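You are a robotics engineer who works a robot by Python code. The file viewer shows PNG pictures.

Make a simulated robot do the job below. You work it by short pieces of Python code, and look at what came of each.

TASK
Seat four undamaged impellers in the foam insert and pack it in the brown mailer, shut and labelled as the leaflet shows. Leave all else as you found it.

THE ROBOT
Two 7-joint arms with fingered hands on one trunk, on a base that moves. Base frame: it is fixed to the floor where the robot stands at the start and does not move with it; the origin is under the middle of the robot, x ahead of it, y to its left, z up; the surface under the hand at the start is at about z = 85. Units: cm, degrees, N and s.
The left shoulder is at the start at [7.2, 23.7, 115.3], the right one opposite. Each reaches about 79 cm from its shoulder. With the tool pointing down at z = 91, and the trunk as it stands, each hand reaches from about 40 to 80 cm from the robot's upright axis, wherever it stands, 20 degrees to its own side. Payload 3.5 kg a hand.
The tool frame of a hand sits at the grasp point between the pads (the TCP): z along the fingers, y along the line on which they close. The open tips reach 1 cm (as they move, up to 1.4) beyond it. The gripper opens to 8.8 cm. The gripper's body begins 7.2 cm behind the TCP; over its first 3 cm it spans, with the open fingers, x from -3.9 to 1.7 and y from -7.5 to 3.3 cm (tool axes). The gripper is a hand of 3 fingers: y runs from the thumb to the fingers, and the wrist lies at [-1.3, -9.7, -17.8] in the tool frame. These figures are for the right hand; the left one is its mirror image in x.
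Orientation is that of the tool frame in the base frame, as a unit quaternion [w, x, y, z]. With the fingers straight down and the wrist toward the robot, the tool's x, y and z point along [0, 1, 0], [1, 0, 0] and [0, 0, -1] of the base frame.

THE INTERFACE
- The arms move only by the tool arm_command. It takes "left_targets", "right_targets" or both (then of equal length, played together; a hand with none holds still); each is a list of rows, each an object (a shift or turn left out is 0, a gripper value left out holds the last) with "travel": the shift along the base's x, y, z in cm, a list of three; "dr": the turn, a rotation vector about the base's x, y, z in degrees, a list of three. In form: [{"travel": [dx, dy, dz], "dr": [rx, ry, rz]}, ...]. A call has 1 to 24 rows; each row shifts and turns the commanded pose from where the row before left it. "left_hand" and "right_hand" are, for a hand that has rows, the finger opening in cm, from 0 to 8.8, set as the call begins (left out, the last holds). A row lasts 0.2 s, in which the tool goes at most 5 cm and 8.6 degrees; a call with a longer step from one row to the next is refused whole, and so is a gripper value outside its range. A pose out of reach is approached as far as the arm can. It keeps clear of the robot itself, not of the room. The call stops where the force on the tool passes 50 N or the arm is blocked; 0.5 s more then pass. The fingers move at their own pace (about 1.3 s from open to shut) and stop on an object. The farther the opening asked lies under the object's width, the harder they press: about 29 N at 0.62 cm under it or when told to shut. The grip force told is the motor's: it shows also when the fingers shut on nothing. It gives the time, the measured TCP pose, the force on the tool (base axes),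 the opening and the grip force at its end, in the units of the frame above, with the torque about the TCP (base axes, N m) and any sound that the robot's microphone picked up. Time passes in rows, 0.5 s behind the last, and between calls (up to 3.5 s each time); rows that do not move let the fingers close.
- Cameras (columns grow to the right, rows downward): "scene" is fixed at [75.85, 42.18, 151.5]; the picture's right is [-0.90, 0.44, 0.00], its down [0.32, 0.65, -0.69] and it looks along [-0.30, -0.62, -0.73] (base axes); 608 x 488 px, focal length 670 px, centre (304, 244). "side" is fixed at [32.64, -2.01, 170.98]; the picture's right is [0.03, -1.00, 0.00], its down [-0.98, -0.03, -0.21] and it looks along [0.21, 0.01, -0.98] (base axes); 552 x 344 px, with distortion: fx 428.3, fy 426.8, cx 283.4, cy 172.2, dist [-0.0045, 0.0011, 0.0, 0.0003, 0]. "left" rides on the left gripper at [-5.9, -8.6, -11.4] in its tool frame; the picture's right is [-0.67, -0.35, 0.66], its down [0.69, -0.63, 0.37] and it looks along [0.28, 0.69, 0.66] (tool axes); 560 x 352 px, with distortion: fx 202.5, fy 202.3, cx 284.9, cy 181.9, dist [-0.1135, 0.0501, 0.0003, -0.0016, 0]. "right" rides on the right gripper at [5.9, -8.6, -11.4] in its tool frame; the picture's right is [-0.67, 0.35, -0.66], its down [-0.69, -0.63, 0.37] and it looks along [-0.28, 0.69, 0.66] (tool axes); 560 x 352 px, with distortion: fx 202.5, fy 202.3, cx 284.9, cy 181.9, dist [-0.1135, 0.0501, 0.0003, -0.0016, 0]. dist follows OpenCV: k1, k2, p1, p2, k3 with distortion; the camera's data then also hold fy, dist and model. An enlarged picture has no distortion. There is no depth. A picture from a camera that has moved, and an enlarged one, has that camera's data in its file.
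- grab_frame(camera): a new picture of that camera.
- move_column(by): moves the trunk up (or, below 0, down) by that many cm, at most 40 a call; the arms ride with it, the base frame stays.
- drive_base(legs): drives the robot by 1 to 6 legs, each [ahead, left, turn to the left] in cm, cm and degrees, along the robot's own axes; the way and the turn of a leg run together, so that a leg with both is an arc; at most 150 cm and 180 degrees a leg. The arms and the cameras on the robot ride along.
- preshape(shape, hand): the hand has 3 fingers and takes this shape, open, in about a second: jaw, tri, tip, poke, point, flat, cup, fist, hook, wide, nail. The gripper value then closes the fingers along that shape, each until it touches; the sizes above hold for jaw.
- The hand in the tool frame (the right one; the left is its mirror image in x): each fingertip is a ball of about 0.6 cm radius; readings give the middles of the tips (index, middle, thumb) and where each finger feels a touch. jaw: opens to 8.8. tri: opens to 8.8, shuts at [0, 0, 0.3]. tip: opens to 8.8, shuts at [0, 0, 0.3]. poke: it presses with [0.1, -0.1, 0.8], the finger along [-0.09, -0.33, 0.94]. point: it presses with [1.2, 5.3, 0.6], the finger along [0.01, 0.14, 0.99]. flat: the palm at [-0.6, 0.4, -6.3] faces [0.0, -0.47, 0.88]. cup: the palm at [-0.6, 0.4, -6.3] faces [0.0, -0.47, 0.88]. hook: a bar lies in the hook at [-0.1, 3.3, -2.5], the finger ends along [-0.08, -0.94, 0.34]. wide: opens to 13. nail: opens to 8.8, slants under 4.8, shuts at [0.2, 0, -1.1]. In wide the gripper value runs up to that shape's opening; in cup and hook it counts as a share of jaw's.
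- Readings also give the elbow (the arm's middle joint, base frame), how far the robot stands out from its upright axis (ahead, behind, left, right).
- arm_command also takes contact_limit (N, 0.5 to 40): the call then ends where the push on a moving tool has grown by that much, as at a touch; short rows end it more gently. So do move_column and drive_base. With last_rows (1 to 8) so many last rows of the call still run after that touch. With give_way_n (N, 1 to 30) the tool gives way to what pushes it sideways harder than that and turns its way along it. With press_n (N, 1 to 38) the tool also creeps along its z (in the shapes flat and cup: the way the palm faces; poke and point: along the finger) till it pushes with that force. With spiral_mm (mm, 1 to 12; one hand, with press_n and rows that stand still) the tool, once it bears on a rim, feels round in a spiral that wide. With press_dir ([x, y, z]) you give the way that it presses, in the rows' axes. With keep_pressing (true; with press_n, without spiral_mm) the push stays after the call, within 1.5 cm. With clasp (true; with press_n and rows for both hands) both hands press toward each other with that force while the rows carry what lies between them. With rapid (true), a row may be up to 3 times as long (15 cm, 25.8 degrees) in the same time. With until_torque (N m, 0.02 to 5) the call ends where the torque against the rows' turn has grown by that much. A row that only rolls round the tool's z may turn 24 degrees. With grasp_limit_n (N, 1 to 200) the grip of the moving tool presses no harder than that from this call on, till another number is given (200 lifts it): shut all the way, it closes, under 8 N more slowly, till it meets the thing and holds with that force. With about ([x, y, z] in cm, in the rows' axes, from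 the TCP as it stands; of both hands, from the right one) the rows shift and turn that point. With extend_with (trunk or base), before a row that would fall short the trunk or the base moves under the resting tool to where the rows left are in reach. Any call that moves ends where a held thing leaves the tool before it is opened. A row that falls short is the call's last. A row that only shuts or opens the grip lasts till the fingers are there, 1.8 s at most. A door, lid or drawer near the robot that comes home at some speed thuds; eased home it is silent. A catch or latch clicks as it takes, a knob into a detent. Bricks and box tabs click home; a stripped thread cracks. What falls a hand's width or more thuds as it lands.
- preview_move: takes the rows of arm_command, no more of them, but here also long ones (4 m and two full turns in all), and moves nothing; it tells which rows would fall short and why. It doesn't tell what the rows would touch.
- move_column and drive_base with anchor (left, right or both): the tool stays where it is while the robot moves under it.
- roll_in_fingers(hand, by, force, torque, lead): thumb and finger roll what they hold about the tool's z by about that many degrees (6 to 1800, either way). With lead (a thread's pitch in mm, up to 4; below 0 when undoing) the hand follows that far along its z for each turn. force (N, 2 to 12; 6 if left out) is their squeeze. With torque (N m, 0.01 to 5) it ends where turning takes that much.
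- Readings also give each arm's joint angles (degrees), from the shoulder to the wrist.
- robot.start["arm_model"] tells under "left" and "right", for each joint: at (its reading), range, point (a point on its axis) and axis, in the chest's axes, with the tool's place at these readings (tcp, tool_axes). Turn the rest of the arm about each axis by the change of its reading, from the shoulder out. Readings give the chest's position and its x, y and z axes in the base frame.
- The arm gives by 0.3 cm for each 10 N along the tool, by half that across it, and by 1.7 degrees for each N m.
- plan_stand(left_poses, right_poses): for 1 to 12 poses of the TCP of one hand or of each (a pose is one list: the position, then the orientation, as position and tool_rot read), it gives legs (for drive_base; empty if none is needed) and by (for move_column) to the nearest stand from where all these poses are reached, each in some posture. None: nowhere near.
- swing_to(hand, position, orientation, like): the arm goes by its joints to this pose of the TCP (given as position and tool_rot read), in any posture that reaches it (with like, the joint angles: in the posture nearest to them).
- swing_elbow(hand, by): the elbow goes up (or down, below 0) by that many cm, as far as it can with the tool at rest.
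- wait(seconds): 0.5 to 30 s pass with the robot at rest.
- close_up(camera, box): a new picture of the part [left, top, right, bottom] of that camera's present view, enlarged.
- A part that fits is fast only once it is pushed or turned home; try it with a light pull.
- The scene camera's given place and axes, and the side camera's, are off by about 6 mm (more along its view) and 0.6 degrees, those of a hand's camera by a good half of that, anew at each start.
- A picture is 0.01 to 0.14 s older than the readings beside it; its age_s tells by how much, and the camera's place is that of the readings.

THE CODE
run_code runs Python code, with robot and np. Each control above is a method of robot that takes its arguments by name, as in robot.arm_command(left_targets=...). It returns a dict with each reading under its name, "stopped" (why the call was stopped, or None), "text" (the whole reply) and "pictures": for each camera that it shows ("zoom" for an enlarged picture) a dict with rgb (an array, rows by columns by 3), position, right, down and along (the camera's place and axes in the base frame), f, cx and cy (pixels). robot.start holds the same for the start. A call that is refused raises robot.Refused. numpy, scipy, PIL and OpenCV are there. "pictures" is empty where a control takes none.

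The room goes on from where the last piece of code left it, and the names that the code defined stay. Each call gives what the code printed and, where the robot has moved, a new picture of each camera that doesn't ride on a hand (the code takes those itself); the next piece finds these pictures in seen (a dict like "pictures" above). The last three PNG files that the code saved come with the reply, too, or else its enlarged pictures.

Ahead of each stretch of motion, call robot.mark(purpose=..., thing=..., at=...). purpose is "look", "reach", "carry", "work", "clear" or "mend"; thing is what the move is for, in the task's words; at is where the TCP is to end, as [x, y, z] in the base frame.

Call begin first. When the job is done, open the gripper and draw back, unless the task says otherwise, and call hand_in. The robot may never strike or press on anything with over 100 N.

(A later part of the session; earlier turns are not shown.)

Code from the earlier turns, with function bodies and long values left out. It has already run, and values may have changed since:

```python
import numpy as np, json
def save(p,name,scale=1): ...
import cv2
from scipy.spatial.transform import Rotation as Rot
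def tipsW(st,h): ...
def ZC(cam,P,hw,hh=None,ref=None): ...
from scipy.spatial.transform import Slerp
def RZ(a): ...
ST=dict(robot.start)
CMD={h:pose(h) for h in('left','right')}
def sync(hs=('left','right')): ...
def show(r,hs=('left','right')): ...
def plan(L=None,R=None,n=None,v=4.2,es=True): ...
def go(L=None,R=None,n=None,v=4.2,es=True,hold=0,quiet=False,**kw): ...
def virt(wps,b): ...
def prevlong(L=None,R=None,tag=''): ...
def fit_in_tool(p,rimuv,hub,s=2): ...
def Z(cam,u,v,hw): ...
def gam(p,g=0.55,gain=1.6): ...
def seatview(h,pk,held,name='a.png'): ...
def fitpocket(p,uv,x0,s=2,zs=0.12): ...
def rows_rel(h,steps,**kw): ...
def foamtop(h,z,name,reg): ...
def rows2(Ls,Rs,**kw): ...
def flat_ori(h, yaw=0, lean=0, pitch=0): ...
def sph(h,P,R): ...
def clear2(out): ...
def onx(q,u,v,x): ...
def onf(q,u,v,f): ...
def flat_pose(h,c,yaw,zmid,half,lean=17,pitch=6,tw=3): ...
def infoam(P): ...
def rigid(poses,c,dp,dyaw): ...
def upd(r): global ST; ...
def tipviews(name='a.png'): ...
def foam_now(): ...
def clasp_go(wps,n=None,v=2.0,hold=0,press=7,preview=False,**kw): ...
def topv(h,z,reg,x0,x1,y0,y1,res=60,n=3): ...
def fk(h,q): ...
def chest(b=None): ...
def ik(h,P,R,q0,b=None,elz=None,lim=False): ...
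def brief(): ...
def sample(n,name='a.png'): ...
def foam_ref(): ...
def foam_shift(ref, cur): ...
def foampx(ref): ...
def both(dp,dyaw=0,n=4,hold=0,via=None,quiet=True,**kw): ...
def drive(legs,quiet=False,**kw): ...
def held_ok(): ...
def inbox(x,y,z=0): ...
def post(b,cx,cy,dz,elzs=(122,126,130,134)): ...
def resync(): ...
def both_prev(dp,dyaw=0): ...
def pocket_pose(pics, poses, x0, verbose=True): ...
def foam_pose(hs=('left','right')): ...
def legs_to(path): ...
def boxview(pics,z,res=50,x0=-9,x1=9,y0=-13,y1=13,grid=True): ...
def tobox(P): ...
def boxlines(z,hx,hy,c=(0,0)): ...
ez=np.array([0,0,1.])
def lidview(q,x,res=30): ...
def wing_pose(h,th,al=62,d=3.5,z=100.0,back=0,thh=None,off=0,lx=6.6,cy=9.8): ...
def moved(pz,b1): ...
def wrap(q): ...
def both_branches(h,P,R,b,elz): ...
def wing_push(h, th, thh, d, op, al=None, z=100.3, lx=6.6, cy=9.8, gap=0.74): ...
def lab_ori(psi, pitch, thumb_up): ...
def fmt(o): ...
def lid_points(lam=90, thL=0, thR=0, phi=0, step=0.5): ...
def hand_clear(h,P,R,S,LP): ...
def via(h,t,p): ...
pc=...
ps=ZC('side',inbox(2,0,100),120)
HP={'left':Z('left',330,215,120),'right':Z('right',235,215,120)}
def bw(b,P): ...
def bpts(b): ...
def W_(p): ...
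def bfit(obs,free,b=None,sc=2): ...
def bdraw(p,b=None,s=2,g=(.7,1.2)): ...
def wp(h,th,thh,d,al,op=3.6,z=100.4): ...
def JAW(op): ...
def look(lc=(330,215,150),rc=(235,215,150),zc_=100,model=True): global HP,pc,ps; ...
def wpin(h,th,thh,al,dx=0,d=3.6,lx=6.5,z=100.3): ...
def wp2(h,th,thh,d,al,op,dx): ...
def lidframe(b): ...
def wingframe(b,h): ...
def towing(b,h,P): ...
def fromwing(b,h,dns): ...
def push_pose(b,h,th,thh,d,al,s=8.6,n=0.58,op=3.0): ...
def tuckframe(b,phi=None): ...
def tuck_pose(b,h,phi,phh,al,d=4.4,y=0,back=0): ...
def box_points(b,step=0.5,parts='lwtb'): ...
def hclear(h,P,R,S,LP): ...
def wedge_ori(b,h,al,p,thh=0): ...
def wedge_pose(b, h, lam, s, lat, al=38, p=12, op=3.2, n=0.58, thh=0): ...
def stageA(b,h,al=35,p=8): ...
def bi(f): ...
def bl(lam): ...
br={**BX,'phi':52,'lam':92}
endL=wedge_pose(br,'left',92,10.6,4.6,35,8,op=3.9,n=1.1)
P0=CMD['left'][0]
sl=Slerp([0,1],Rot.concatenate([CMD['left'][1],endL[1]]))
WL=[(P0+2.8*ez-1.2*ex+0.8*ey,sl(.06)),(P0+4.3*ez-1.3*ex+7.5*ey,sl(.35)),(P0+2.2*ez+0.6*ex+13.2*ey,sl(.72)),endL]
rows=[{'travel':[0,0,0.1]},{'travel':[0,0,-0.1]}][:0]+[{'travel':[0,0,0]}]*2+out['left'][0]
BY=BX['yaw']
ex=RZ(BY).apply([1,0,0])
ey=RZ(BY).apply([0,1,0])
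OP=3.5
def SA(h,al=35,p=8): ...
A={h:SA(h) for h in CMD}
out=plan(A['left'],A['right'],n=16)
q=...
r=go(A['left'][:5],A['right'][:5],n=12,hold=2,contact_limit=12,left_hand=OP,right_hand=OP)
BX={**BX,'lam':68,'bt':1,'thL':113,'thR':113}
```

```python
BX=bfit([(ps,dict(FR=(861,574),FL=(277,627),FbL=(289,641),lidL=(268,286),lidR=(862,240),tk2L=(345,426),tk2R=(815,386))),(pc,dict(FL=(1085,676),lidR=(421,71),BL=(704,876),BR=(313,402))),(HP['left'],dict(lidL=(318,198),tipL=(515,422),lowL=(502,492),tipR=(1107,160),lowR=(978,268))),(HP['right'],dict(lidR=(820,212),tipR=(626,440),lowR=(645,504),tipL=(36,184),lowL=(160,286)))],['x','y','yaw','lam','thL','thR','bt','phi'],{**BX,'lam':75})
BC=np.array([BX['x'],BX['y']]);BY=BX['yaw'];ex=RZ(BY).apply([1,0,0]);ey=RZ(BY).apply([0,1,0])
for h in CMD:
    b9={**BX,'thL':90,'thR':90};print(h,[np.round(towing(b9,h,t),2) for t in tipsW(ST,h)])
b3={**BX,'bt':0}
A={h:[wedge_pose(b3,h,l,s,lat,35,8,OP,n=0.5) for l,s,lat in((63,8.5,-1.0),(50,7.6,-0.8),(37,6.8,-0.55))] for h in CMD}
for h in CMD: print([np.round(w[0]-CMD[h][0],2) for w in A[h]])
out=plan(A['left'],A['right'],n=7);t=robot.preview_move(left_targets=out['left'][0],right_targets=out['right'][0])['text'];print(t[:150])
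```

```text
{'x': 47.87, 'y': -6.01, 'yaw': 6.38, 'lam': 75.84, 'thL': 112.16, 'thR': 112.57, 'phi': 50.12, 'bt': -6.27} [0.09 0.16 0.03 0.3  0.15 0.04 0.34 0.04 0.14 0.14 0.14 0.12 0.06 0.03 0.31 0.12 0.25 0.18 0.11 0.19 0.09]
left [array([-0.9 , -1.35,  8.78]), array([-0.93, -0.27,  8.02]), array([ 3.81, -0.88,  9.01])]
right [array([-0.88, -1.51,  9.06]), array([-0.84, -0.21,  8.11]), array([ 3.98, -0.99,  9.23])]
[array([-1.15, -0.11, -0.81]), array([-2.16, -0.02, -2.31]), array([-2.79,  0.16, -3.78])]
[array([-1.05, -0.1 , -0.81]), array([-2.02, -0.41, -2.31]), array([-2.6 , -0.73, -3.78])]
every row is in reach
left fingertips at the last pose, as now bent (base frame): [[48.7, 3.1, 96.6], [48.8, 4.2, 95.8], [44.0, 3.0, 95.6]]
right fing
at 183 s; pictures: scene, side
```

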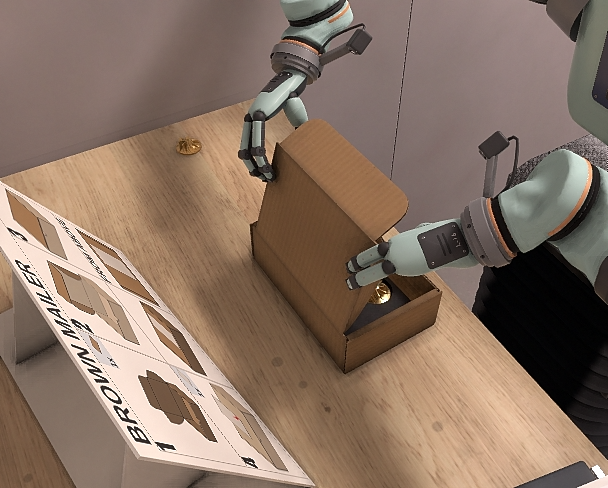

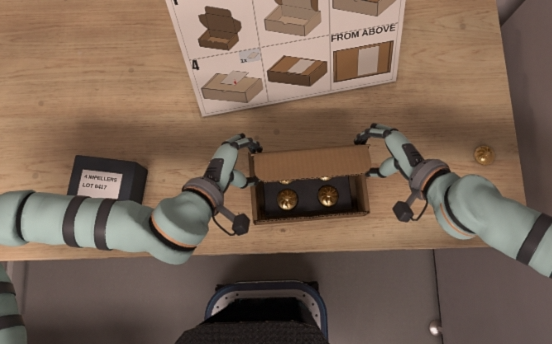

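```python
b3={**BX,'bt':-5}
A={h:[wedge_pose(b3,h,l,s,lat,35,8,OP,n=n_) for l,s,lat,n_ in((63,8.1,-1.0,.7),(50,7.3,-0.8,.62),(37,6.6,-0.55,.55))] for h in CMD}
for h in CMD: print([np.round(w[0]-CMD[h][0],2) for w in A[h]])
r=go(A['left'],A['right'],n=7,hold=2,contact_limit=12)
BX={**b3,'lam':37,'thL':110,'thR':110};look(lc=(340,240,170),rc=(225,240,170),zc_=95)
```

```text
[array([-1.35, -0.14, -1.1 ]), array([-2.43, -0.06, -2.48]), array([-3.16,  0.11, -3.88])]
[array([-1.25, -0.12, -1.1 ]), array([-2.29, -0.44, -2.48]), array([-2.97, -0.77, -3.88])]
t 186.5 stopped: None
  left [45.99  3.49 96.14] err [ 0.05  0.2  -0.01] [-0.15 -0.34  0.16] F [-0.7, 3.2, 3.6] T [0.06, -0.2, 0.0] open 3.55 grip 0.1
  right [ 48.04 -15.5   96.28] err [-0.01  0.01  0.13] [ 0.11 -0.39  0.27] F [0.8, -2.0, 3.2] T [-0.02, -0.15, 0.07] open 3.55 grip 0.1
    left_mean force: [0.33, 2.8, 3.82]
    left_fingertips: [[-0.44, 2.34, 0.27], [1.04, 2.39, 0.32], [-0.03, -2.35, 0.21]]
    left_touch: [-, [0.86, 2.19, 0.92], [-0.43, -2.27, 0.42]]
    left_joint angles: [77.6, 46.6, -78.1, 133.4, 44.6, -87.3, 151.9]
    left_elbow: [34.95, 41.94, 111.16]
    right_mean force: [1.18, -2.07, 3.45]
    right_fingertips: [[0.6, 2.27, 0.22], [-1.04, 2.28, 0.29], [0.03, -2.45, 0.21]]
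    right_touch: [-, [-0.94, 2.24, 0.93], [0.43, -2.29, 0.32]]
    right_joint angles: [80.3, 97.8, -95.0, 134.6, -165.6, 19.1, -69.4]
    right_elbow: [21.81, -47.64, 122.27]
    left joints allow a turn about the tool's z of: [340.0, -20.0]
    right joints allow a turn about the tool's z of: [360.0, -180.0]
    robot x, y, heading: [3.79, 3.36, 3.4]
    chest position: [4.54, 3.18, 115.41]
    stops so far: 3
at 187 s; pictures: scene, side, a.png, b.png, c.png
```

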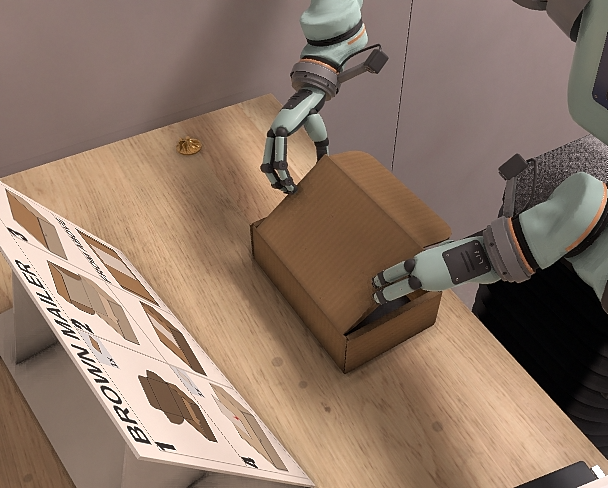

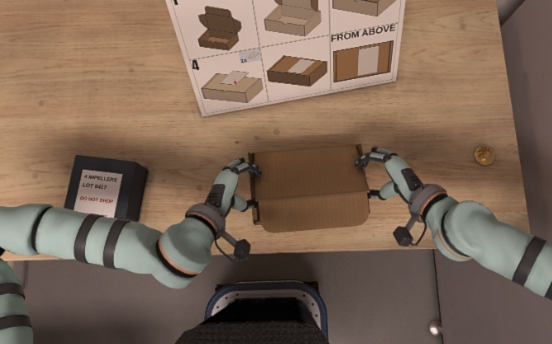

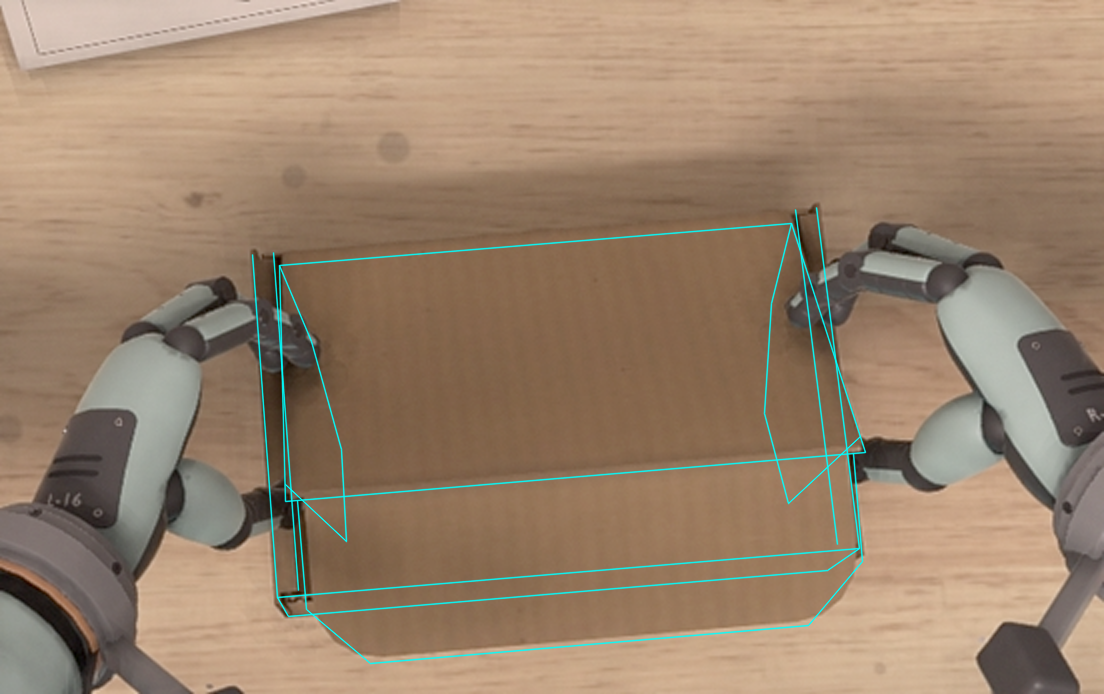

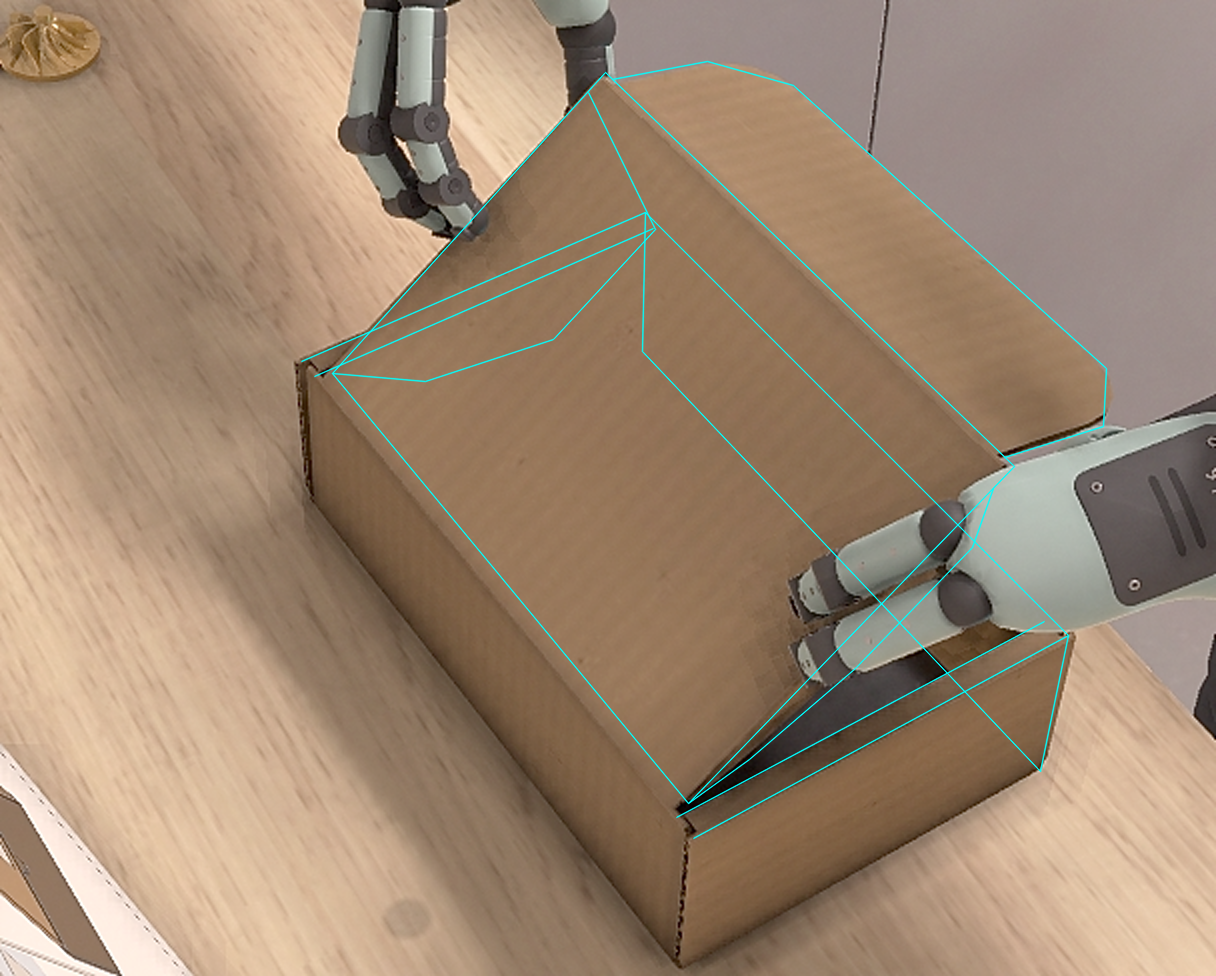

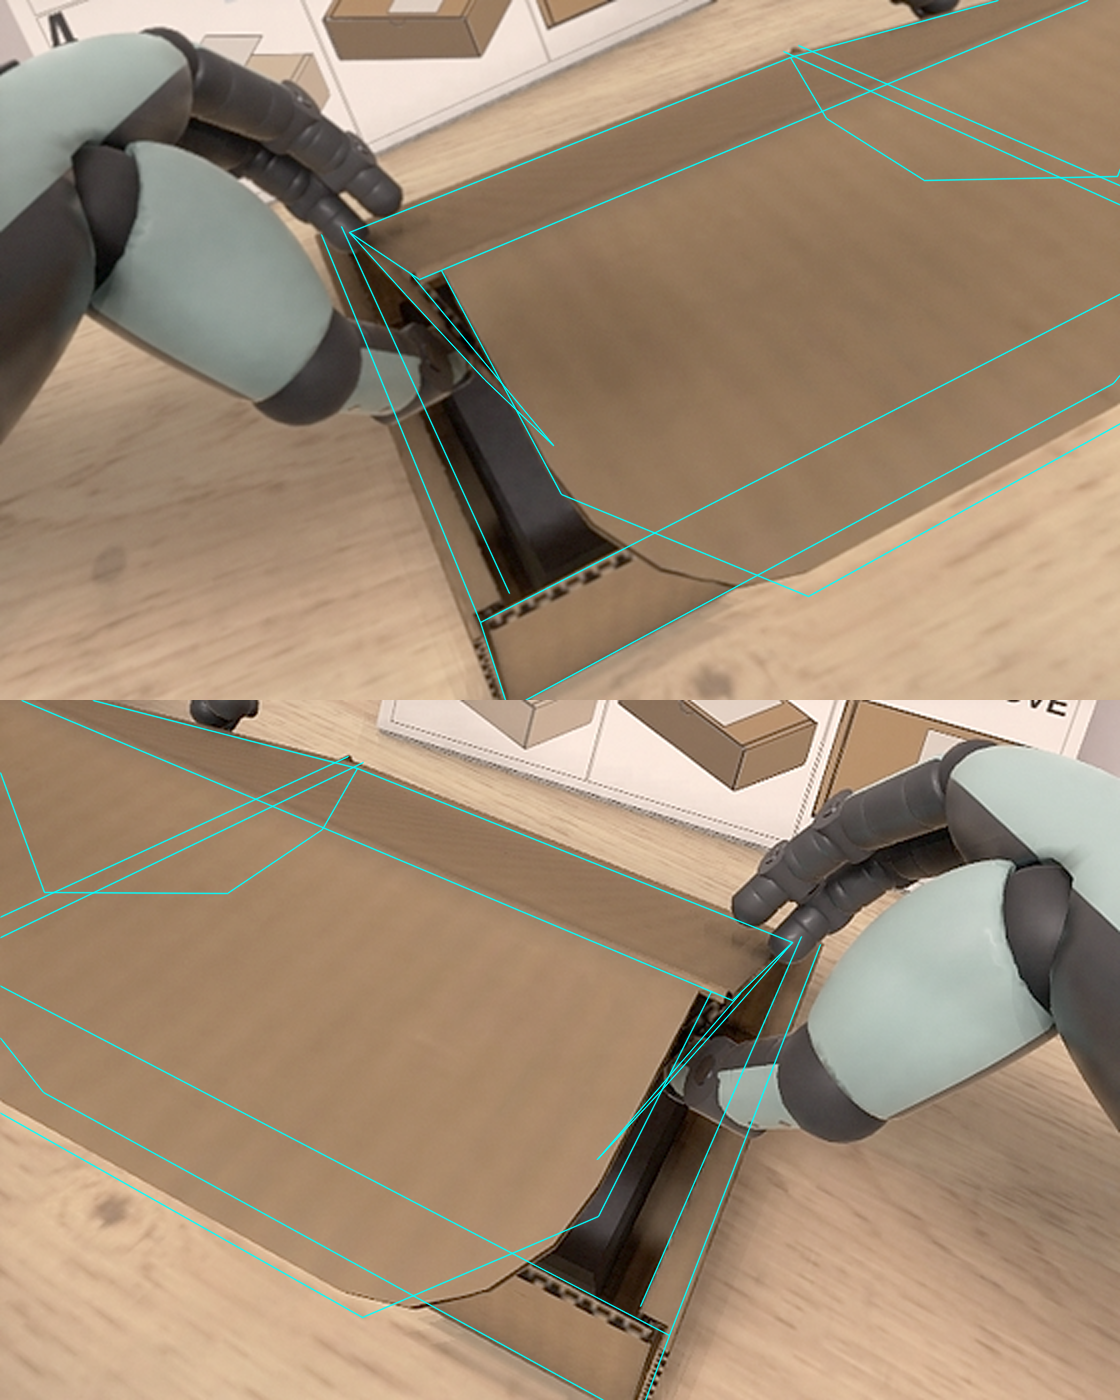

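```python
BX=bfit([(ps,dict(FL=(280,598),FbL=(289,617),BL=(254,253),BR=(819,207),lidL=(284,494),lidR=(864,448),tk2L=(372,657),tk2R=(806,621))),(pc,dict(FL=(1074,634),FbL=(1042,770),BL=(692,836),BR=(297,362),lidR=(606,73),lidL=(1010,462),hingeL=(682,803),hingeR=(322,372))),(HP['left'],dict(lidL=(416,276),FL=(478,615),BL=(318,234))),(HP['right'],dict(lidR=(728,296),FR=(668,628),BR=(822,246)))],['x','y','yaw','lam','bt','phi'],BX)
BC=np.array([BX['x'],BX['y']]);BY=BX['yaw'];ex=RZ(BY).apply([1,0,0]);ey=RZ(BY).apply([0,1,0])
for h in CMD:
    b9={**BX,'thL':90,'thR':90};print(h,[np.round(towing(b9,h,t),2) for t in tipsW(ST,h)])
def front_ori(b,al,p): return wedge_ori(b,'left',al,p)
def thumb_pose(b,lam,phi,d,p,op,al=18,n=0.58,y=0):
    bb={**b,'lam':lam,'phi':phi};C,t,m,Y=tuckframe(bb);R=front_ori(b,al,p)
    return C+d*t+n*m+y*Y-R.apply([0,-op/2-.6,.25]),R
def fing(b,lam,w,op):
    bb={**b,'lam':lam};H,a,nin=lidframe(bb);Rb=RZ(b['yaw']);T=w[0]+w[1].apply([[-.5,op/2+.6,.3],[.95,op/2+.6,.3]])-bw(b,H)
    return np.round(np.c_[T@Rb.apply(a),-T@Rb.apply(nin)],2).tolist()
OP2=4.2;L0=BX['lam']
for p in(14,17,20,23,26):
    print(p,fing(BX,L0,thumb_pose(BX,L0,111,3.8,p,OP2),OP2))
```

```text
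{'x': 47.87, 'y': -6.03, 'yaw': 6.34, 'lam': 36.86, 'thL': 110, 'thR': 110, 'phi': 52.51, 'bt': -3.74} [0.11 0.05 0.04 0.11 0.12 0.03 0.05 0.03 0.2  0.09 0.03 0.15 0.13 0.15 0.05 0.18 0.04 0.11 0.12 0.12 0.13 0.08]
left [array([-1.09, -0.69,  6.67]), array([-0.49,  0.49,  6.01]), array([ 2.37, -0.34,  9.85])]
right [array([-1.21, -1.05,  6.95]), array([-0.52,  0.25,  6.23]), array([ 2.37, -0.55, 10.05])]
14 [[8.75, 0.5], [8.41, 0.22]]
17 [[8.98, 0.67], [8.62, 0.4]]
20 [[9.22, 0.82], [8.84, 0.58]]
23 [[9.46, 0.97], [9.07, 0.74]]
26 [[9.71, 1.1], [9.31, 0.89]]
at 187 s; pictures: none, as the robot has not moved
```

```python
PW=21
F=[thumb_pose(BX,L0,ph,d,PW,OP2,n=n_) for ph,d,n_ in((52,4.25,1.3),(56,4.25,.58),(70,4.15,.58),(84,4.05,.55),(98,3.9,.52),(111,3.8,.5))]
P0=CMD['left'][0];sl=Slerp([0,1],Rot.concatenate([CMD['left'][1],F[0][1]]))
WL=[(P0+2.0*ey+1.6*ez,sl(.08)),(P0+0.6*ey+5.6*ez-1.8*ex,sl(.4)),(F[0][0]+3.5*ey+1.3*ez+0.6*ex,sl(.85)),F[0]]
out=plan(WL,None,n=11);LP=box_points({**BX,'thL':92})
print([hclear('left',out['left'][2][i],out['left'][3][i],JAW(OP2),LP) for i in range(12)])
print([hclear('left',*w,JAW(OP2)[[0,1,2,3,4,6,7,8,9,10,11]],box_points({**BX,'thL':92,'phi':ph})) for w,ph in zip(F,(52,56,70,84,98,111))])
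prevlong(WL+F[1:],[(CMD['right'][0]+0.5*ey,CMD['right'][1])],'')
print([np.round(tobox(w[0]),1) for w in WL+F[1:]])
for w in WL+F[1:]:
    A_,ra=sph('left',*w);B_,rb=sph('right',*CMD['right']);print(round(float((np.linalg.norm(A_[:,None]-B_[None],axis=2)-ra[:,None]-rb[None]).min()),1),end=' ')
```

```text
[(-0.2, 5), (-0.4, 5), (0.7, 5), (0.7, 5), (0.8, 5), (1.2, 5), (1.5, 5), (1.7, 5), (1.8, 5), (1.5, 5), (0.8, 5), (0.6, 5)]
[(1.4, 1), (0.5, 1), (0.0, 1), (-0.2, 1), (-0.2, 1), (0.0, 1)]
 every row is in reach
[array([-0.9, 11.5, 97.8]), array([ -2.7,  10.1, 101.8]), array([ -5.5,   3.6, 102. ]), array([ -6.1,   0.1, 100.7]), array([-5.9,  0.1, 99.7]), array([-5.5,  0.1, 98.8]), array([-4.9,  0.1, 98. ]), array([-4. ,  0.1, 97.4]), array([-3.2,  0.1, 97. ])]
18.6 17.0 10.2 7.0 6.7 6.5 6.1 5.7 5.4
at 187 s; pictures: scene, side
```

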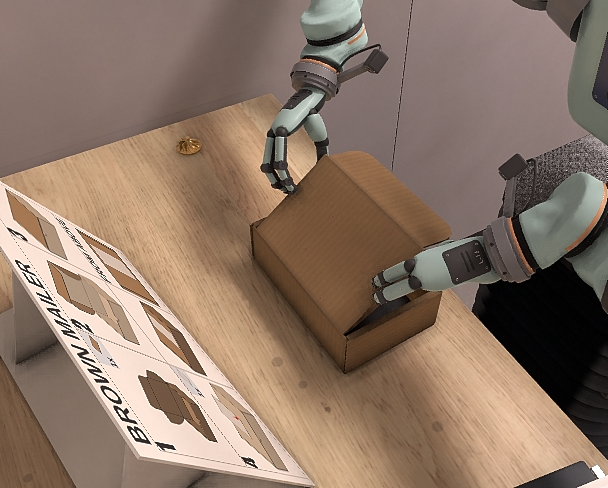

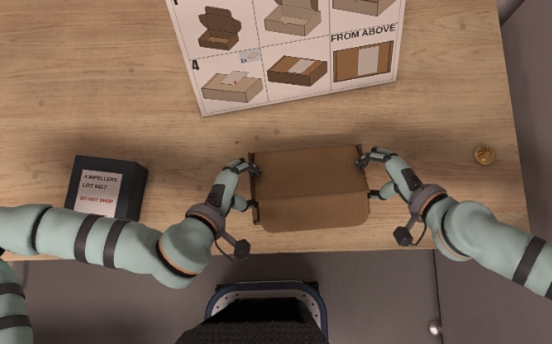

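```python
F0=thumb_pose(BX,L0+1,52,4.25,26,OP2,n=1.5)
sl=Slerp([0,1],Rot.concatenate([CMD['left'][1],F0[1]]))
WL=[(P0+2.1*ey+1.3*ez,sl(.06)),(P0+1.2*ey+5.6*ez-1.8*ex,sl(.4)),(F0[0]+3.8*ey+1.2*ez+0.6*ex,sl(.85)),F0]
out=plan(WL,None,n=11);Lr=[{'travel':[0,0,0]}]+out['left'][0]
Rr=[{'travel':[float(x) for x in 0.3*ey]},{'travel':[float(x) for x in 0.25*ey]}]+[{'travel':[0,0,0]}]*10
robot.mark(purpose='reach',thing='tuck flap of the mailer lid',at=[float(x) for x in F0[0]])
r=upd(robot.arm_command(left_targets=Lr,right_targets=Rr,left_hand=OP2));CMD['left']=out['left'][1];CMD['right']=(CMD['right'][0]+0.55*ey,CMD['right'][1]);show(r)
if r['stopped']: sync()
BX['thL']=90;look(lc=(340,240,170),rc=(225,240,170),zc_=95)
```

```text
t 190.3 stopped: None
  left [ 41.8   -6.71 101.37] err [ 0.07 -0.08  0.  ] [-0.04 -0.3  -0.18] F [-0.1, 0.3, 1.1] T [0.03, 0.0, -0.03] open 4.26 grip 0.0
  right [ 47.95 -14.99  96.19] err [-0.04 -0.03  0.04] [-0.   -0.14  0.25] F [0.1, -1.3, -0.1] T [-0.02, 0.01, 0.03] open 3.55 grip 0.1
    left_fingertips: [[-0.53, 2.74, 0.29], [0.87, 2.7, 0.28], [0.05, -2.81, 0.2]]
    left_touch: [-, -, [0.54, -3.04, 0.93]]
    left_joint angles: [81.3, 10.2, -72.3, 123.2, 73.9, -155.5, 172.8]
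    left_elbow: [37.66, 23.7, 106.78]
    right_fingertips: [[0.5, 2.43, 0.32], [-0.9, 2.39, 0.35], [0.03, -2.45, 0.21]]
    right_touch: [-, -, [0.42, -2.49, 0.8]]
    right_joint angles: [77.7, 96.8, -91.4, 134.9, -163.4, 21.1, -71.9]
    right_elbow: [21.98, -47.35, 121.73]
    left joints allow a turn about the tool's z of: [190.0, 0.0]
    right joints allow a turn about the tool's z of: [360.0, -180.0]
    robot x, y, heading: [3.79, 3.36, 3.4]
    chest position: [4.57, 3.13, 115.46]
    stops so far: 3
at 190 s; pictures: scene, side, a.png, b.png, c.png
```

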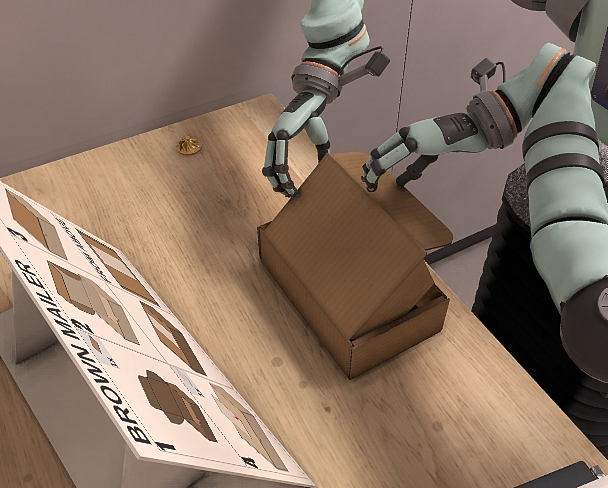

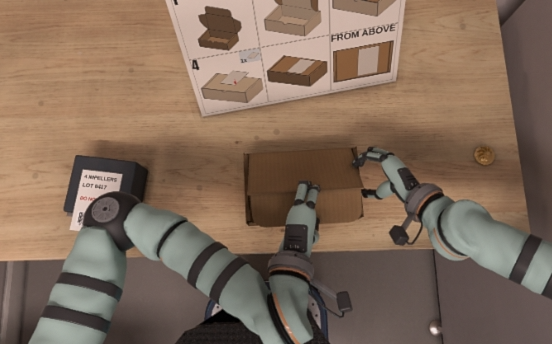

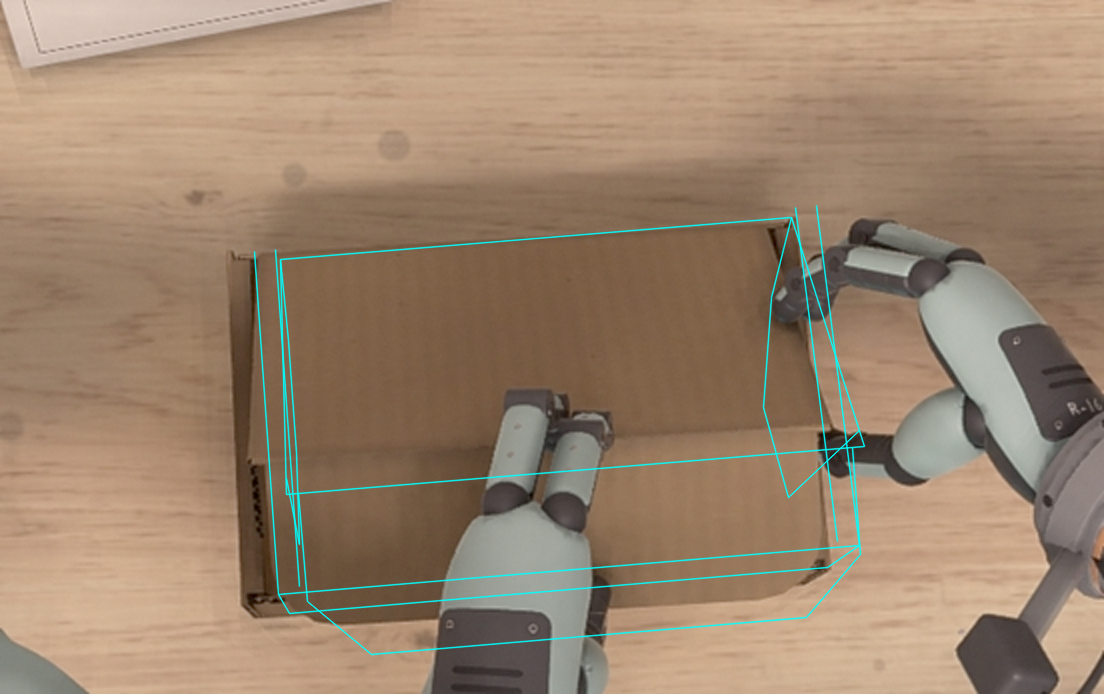

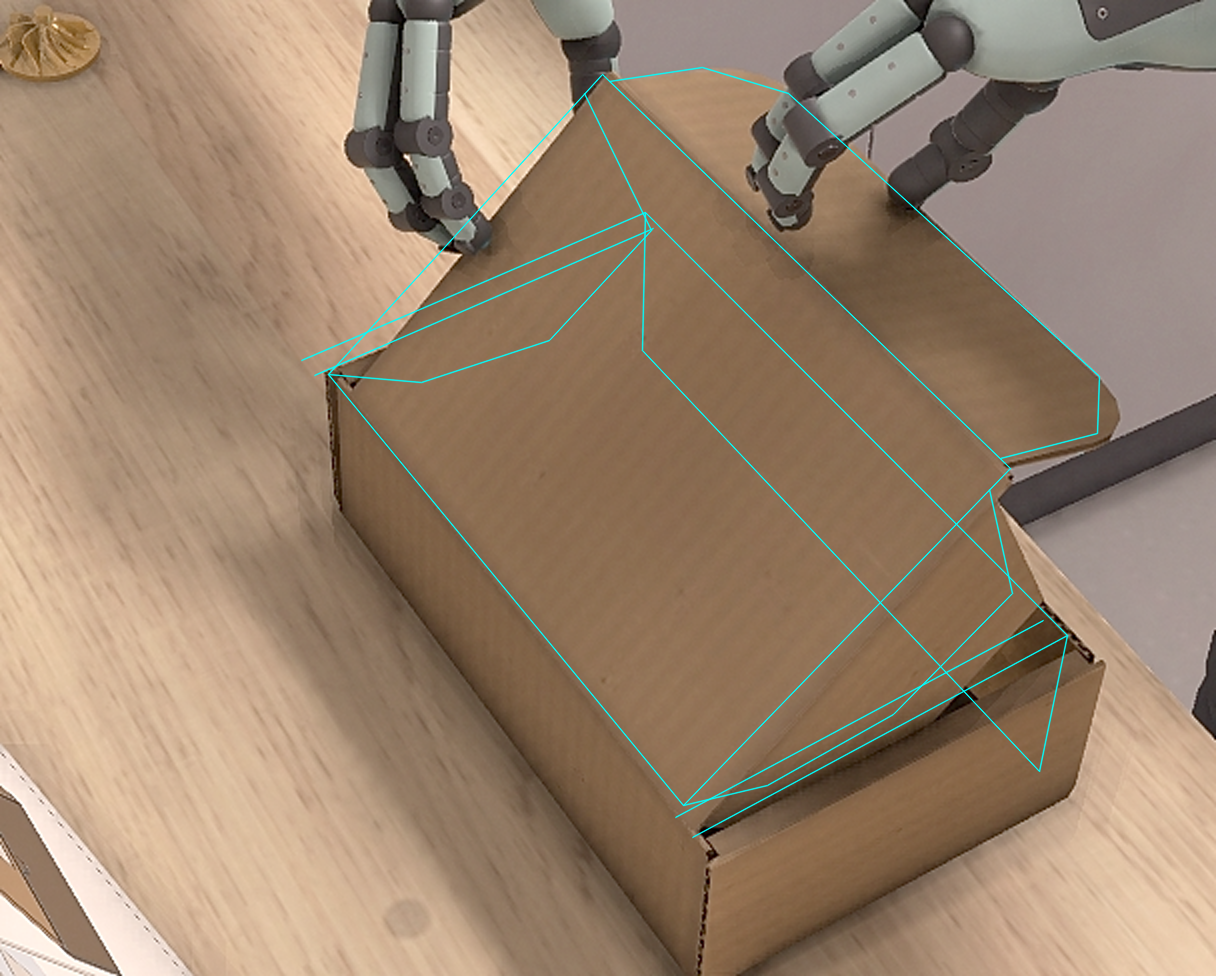

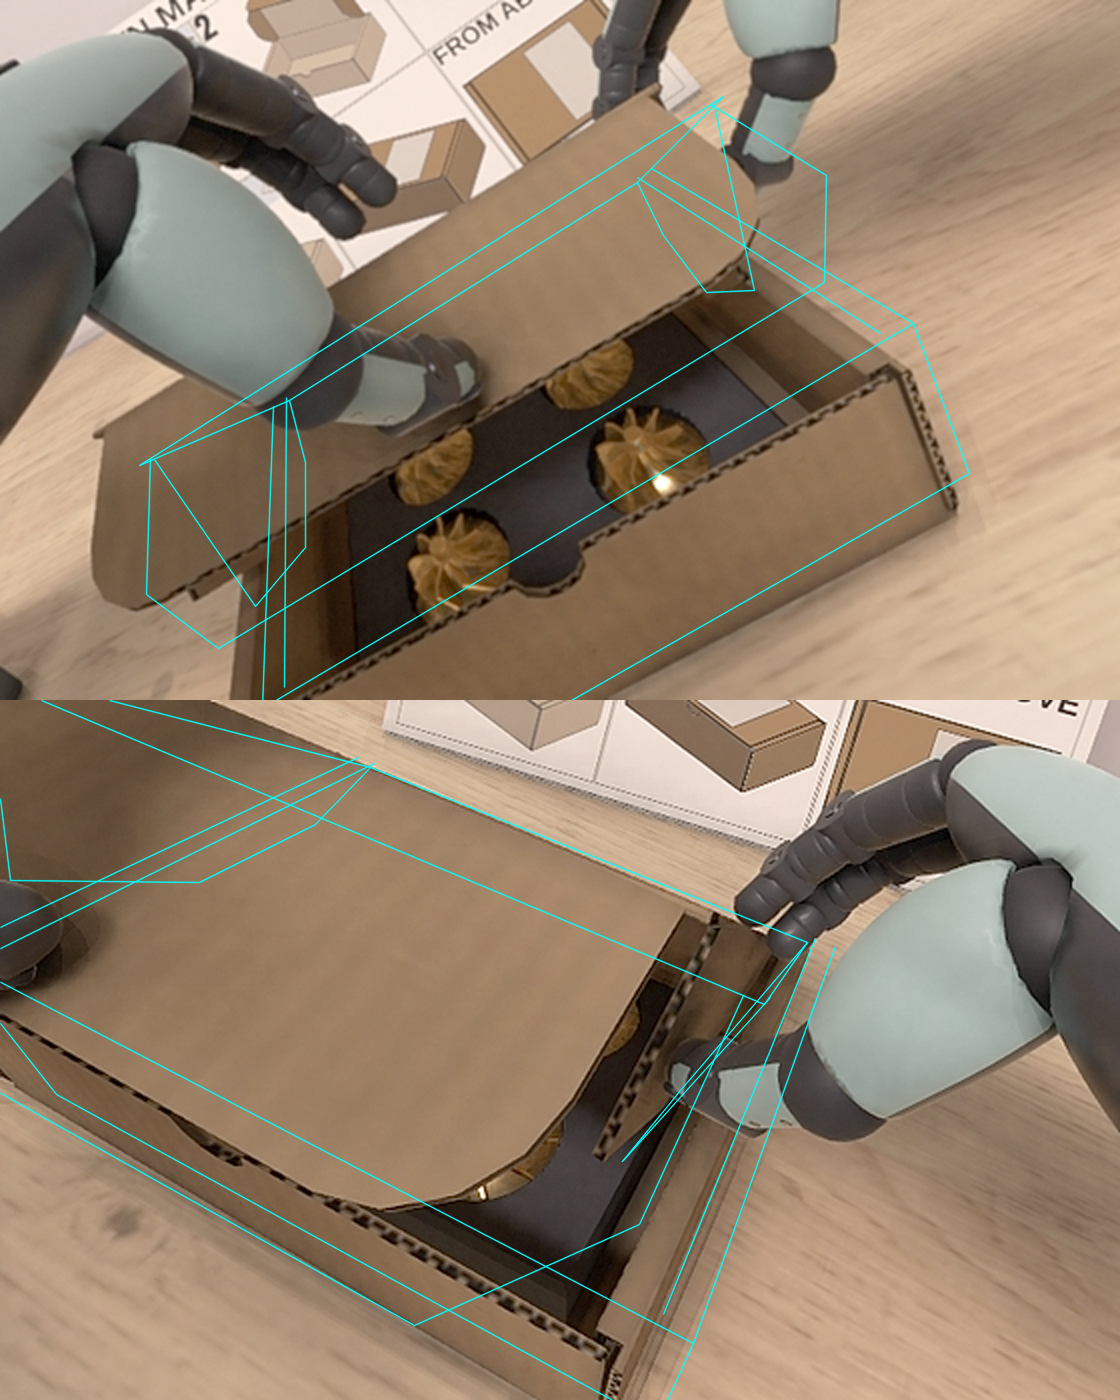

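```python
BX=bfit([(ps,dict(FL=(243,600),FbL=(254,616),BL=(230,253),BR=(792,219),lidL=(248,461),lidR=(833,426),FbR=(804,584))),(pc,dict(FL=(1101,663),FbL=(1070,797),BL=(715,859),BR=(327,373),lidR=(606,72),lidL=(1008,474),tipL=(1043,603))),(HP['left'],dict(lidL=(95,435),lidR=(660,88),FR=(903,368),FbR=(956,510),tipL=(193,595),tipR=(748,282))),(HP['right'],dict(lidR=(716,213),FR=(618,645),tipR=(598,456),tk0R=(685,213)))],['x','y','yaw','lam','bt','thL','thR'],{**BX,'y':-5,'lam':43,'thR':100})
BX=bfit([(ps,dict(tk2L=(335,622),tk2R=(762,597)))],['phi'],BX)
a=ZC('scene',bw(BX,[1,10,92]),55);b=ZC('side',bw(BX,[0,10,93]),45);c=Z('left',190,325,50)
save(np.hstack([cv2.resize(gam(a,.6,1.5).astype(np.uint8),(900,722)),cv2.resize(gam(b,.6,1.5).astype(np.uint8)[:,100:-100],(738,722))]),'a.png')
save(bdraw(pc),'b.png');save(np.vstack([bdraw(HP['left']),bdraw(HP['right'])]),'c.png')
for h in CMD:
    b9={**BX,'thL':90,'thR':90};print(h,[np.round(towing(b9,h,t),2) for t in tipsW(ST,h)])
C,t,m,Y=tuckframe(BX);print([np.round([(p-C)@t,(p-C)@m,(p-C)@Y],2) for p in tipsW(ST,'left')])
```

```text
{'x': 47.4, 'y': -4.97, 'yaw': 4.82, 'lam': 43.04, 'thL': 87.28, 'thR': 98.98, 'phi': 52.51, 'bt': -2.2} [0.06 0.15 0.07 0.17 0.1  0.14 0.28 0.09 0.08 0.05 0.22 0.17 0.28 0.06 0.14 0.11 0.26 0.11 0.04 0.27 0.12 0.13 0.28 0.27]
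{'x': 47.4, 'y': -4.97, 'yaw': 4.82, 'lam': 43.04, 'thL': 87.28, 'thR': 98.98, 'phi': 67.15, 'bt': -2.2} [0.2  0.13]
left [array([ -1.4 , -11.65,  14.38]), array([ -1.19, -10.31,  14.02]), array([  3.84, -11.19,  16.26])]
right [array([-0.68, -0.49,  6.47]), array([-0.15,  0.64,  5.82]), array([3.22, 0.11, 9.38])]
[array([-0.71,  1.91, -1.8 ]), array([-0.66,  1.5 , -0.46]), array([ 4.84,  1.61, -1.34])]
at 190 s; pictures: a.png, b.png, c.png
```

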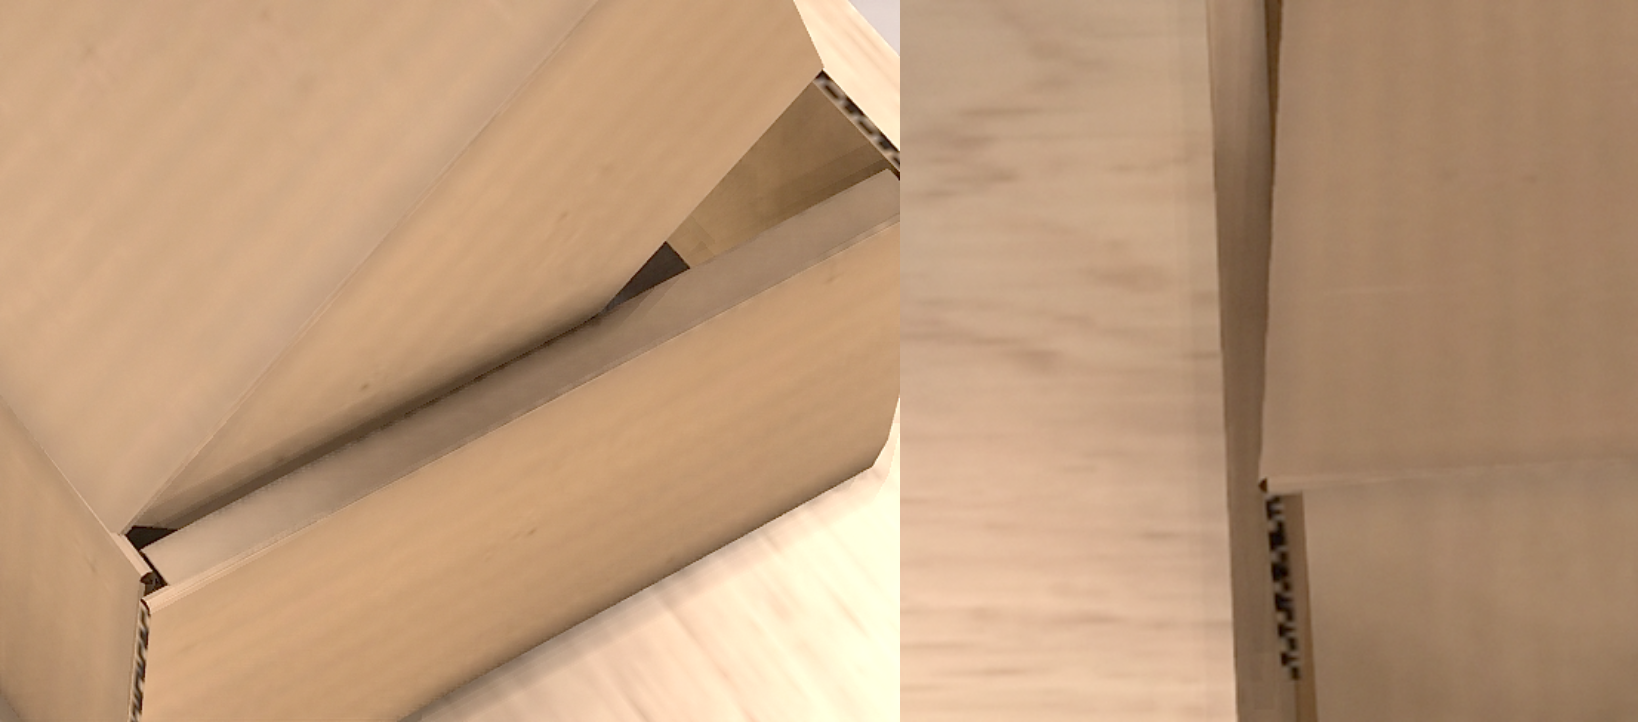

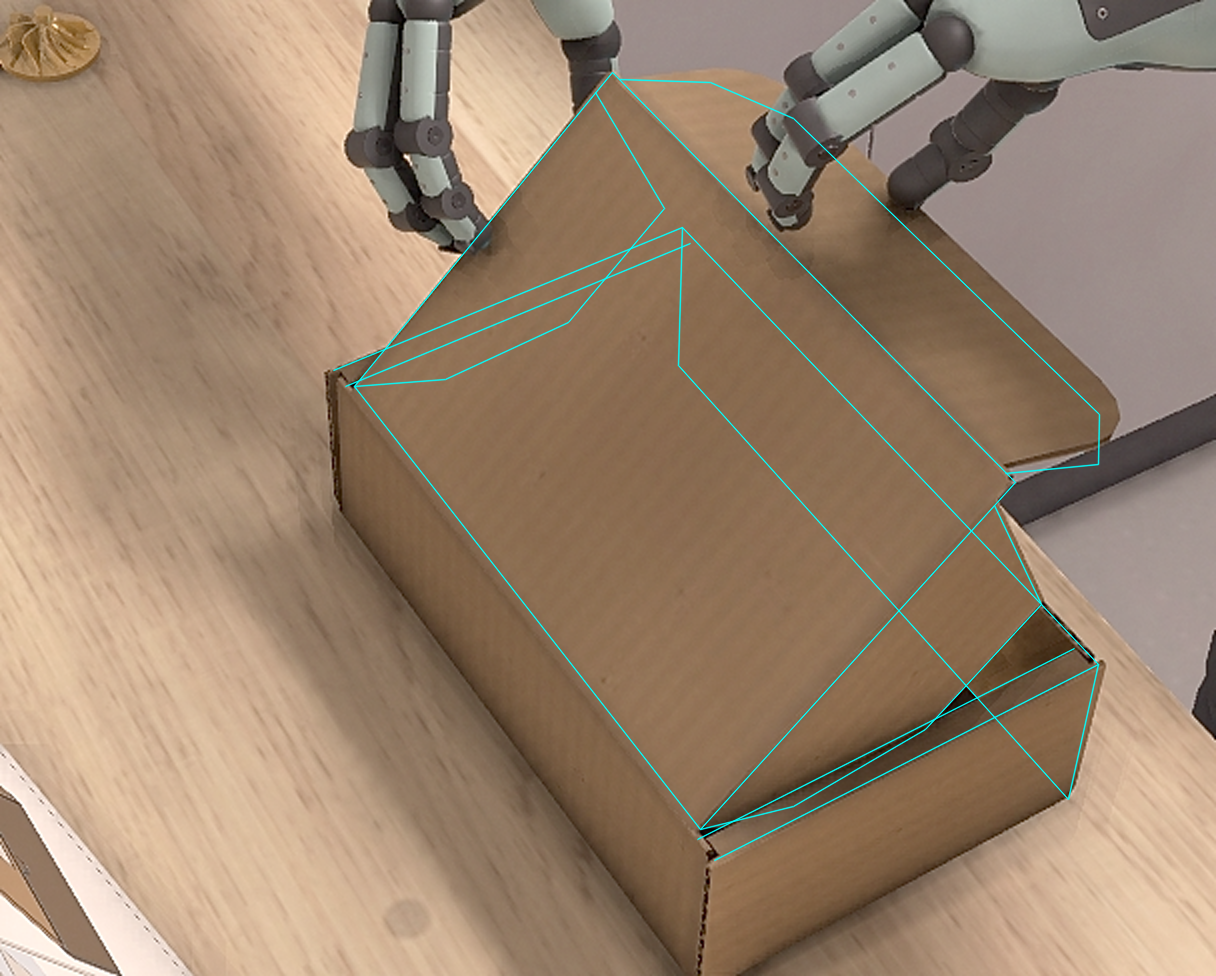

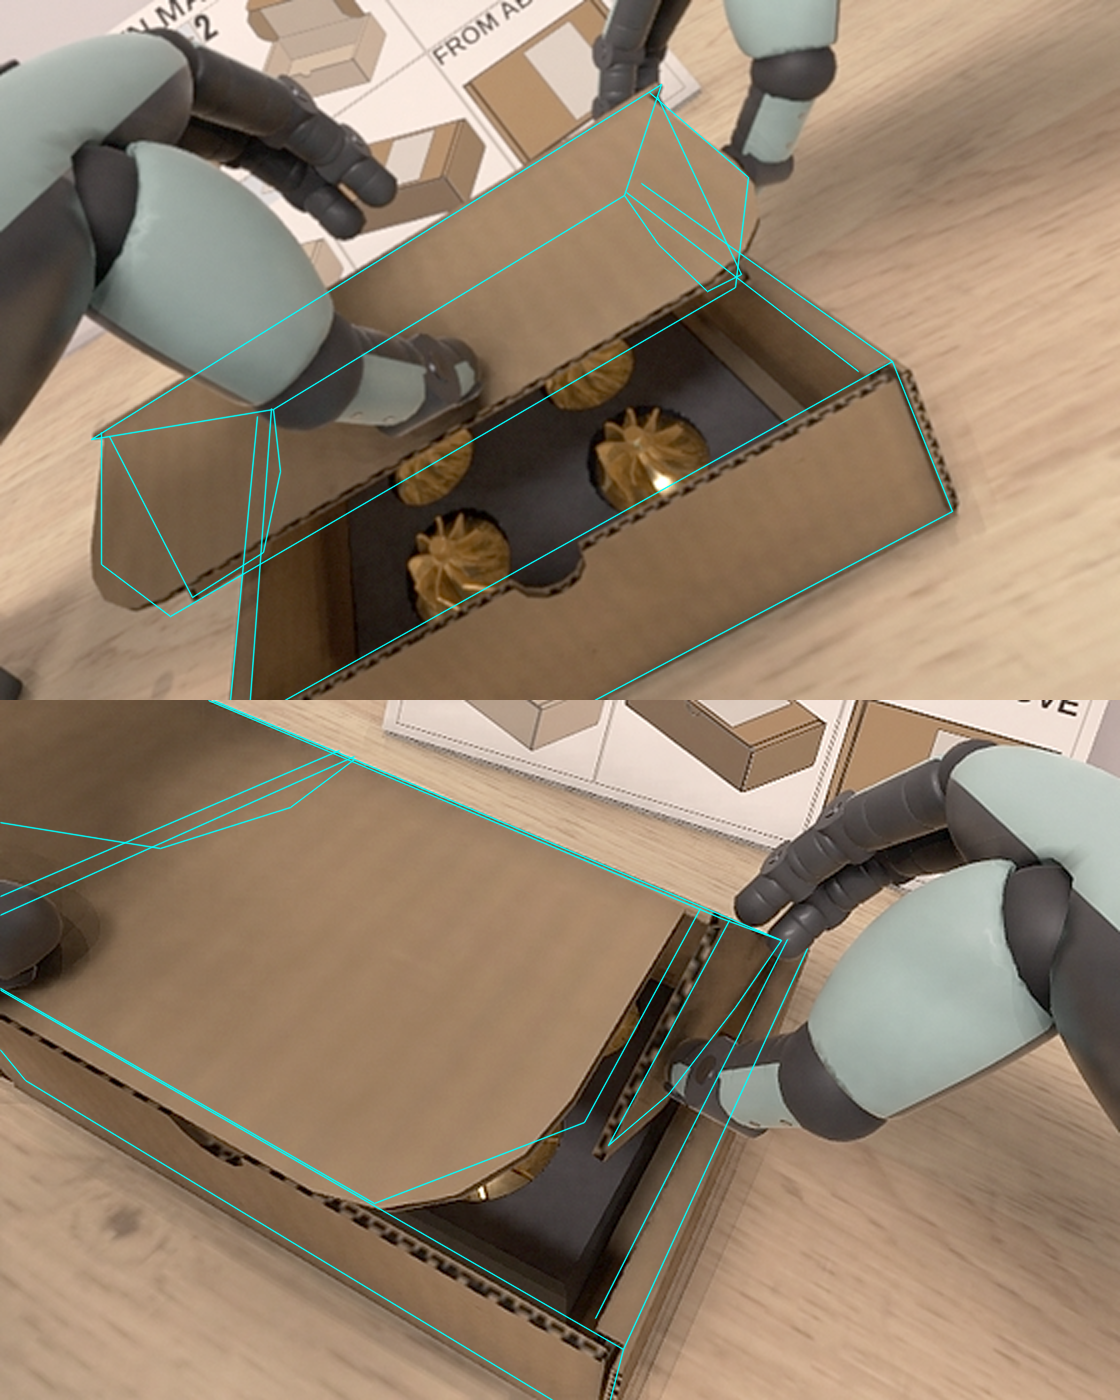

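```python
BX['phi']=55;BC=np.array([BX['x'],BX['y']]);BY=BX['yaw'];ex=RZ(BY).apply([1,0,0]);ey=RZ(BY).apply([0,1,0])
from scipy.optimize import brentq
def wedge_front(b,lam,phi,d,op,nf=0.56,n=0.55,y=0):
    f=lambda p:min(x[1] for x in fing(b,lam,thumb_pose(b,lam,phi,d,p,op,n=n,y=y),op))-nf
    ps_=np.linspace(0,55,111);v=np.array([f(p) for p in ps_]);p=ps_[np.argmin(np.abs(v))]
    return thumb_pose(b,lam,phi,d,p,op,n=n,y=y),p
OP2=4.25
F=[thumb_pose(BX,43.3,55,4.45,25,OP2,n=0.6),thumb_pose(BX,41,68,4.3,24,OP2)]
for l,ph,d,nf in((38.5,82,4.2,.7),(37,96,4.05,.56),(36,111,3.9,.52)):
    w,p=wedge_front(BX,l,ph,d,OP2,nf);F.append(w);print(l,ph,p,fing(BX,l,w,OP2))
print(fing(BX,43.3,F[0],OP2),fing(BX,41,F[1],OP2))
print([np.round(tobox(w[0]),1) for w in [CMD['left']]+F])
out=plan(F,None,n=9);print(robot.preview_move(left_targets=out['left'][0])['text'][:250])
G2=[]
for l,ph,d in((30,111,3.9),(24,110,3.9),(20,108,3.8)):
    w,p=wedge_front(BX,l,ph,d,OP2,.52);G2.append(w);o=bpts({**BX,'lam':l,'phi':ph});print(l,p,'tip',np.round(tobox(o['tk2L']),2),'thumb',np.round(tobox(w[0]+w[1].apply([0,-OP2/2-.6,.25])),2))
prevlong(F+G2,None)
```

```text
38.5 82 26.0 [[11.78, 0.88], [11.38, 0.69]]
37 96 25.0 [[10.56, 0.78], [10.16, 0.57]]
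36 111 20.5 [[9.1, 0.77], [8.72, 0.52]]
[[14.03, 1.8], [13.61, 1.64]] [[12.84, 1.21], [12.44, 1.03]]
[array([ -5.8,  -1.2, 101.4]), array([ -5.1,   0.1, 101.5]), array([ -5.1,   0.1, 100. ]), array([-4.8,  0.1, 98.6]), array([-4.1,  0.1, 97.6]), array([-3.2,  0.1, 96.8])]
every row is in reach
left fingertips at the last pose, as now bent (base frame): [[46.9, -5.4, 97.6], [46.9, -4.1, 97.2], [41.8, -5.4, 95.6]]
30 26.5 tip [-5.71  7.45 92.47] thumb [-5.97 -0.   94.33]
24 33.0 tip [-5.83  7.45 91.21] thumb [-6.25  0.   93.04]
20 35.5 tip [-5.97  7.45 90.36] thumb [-6.45  0.   92.28]
 every row is in reach
at 190 s; pictures: scene, side
```

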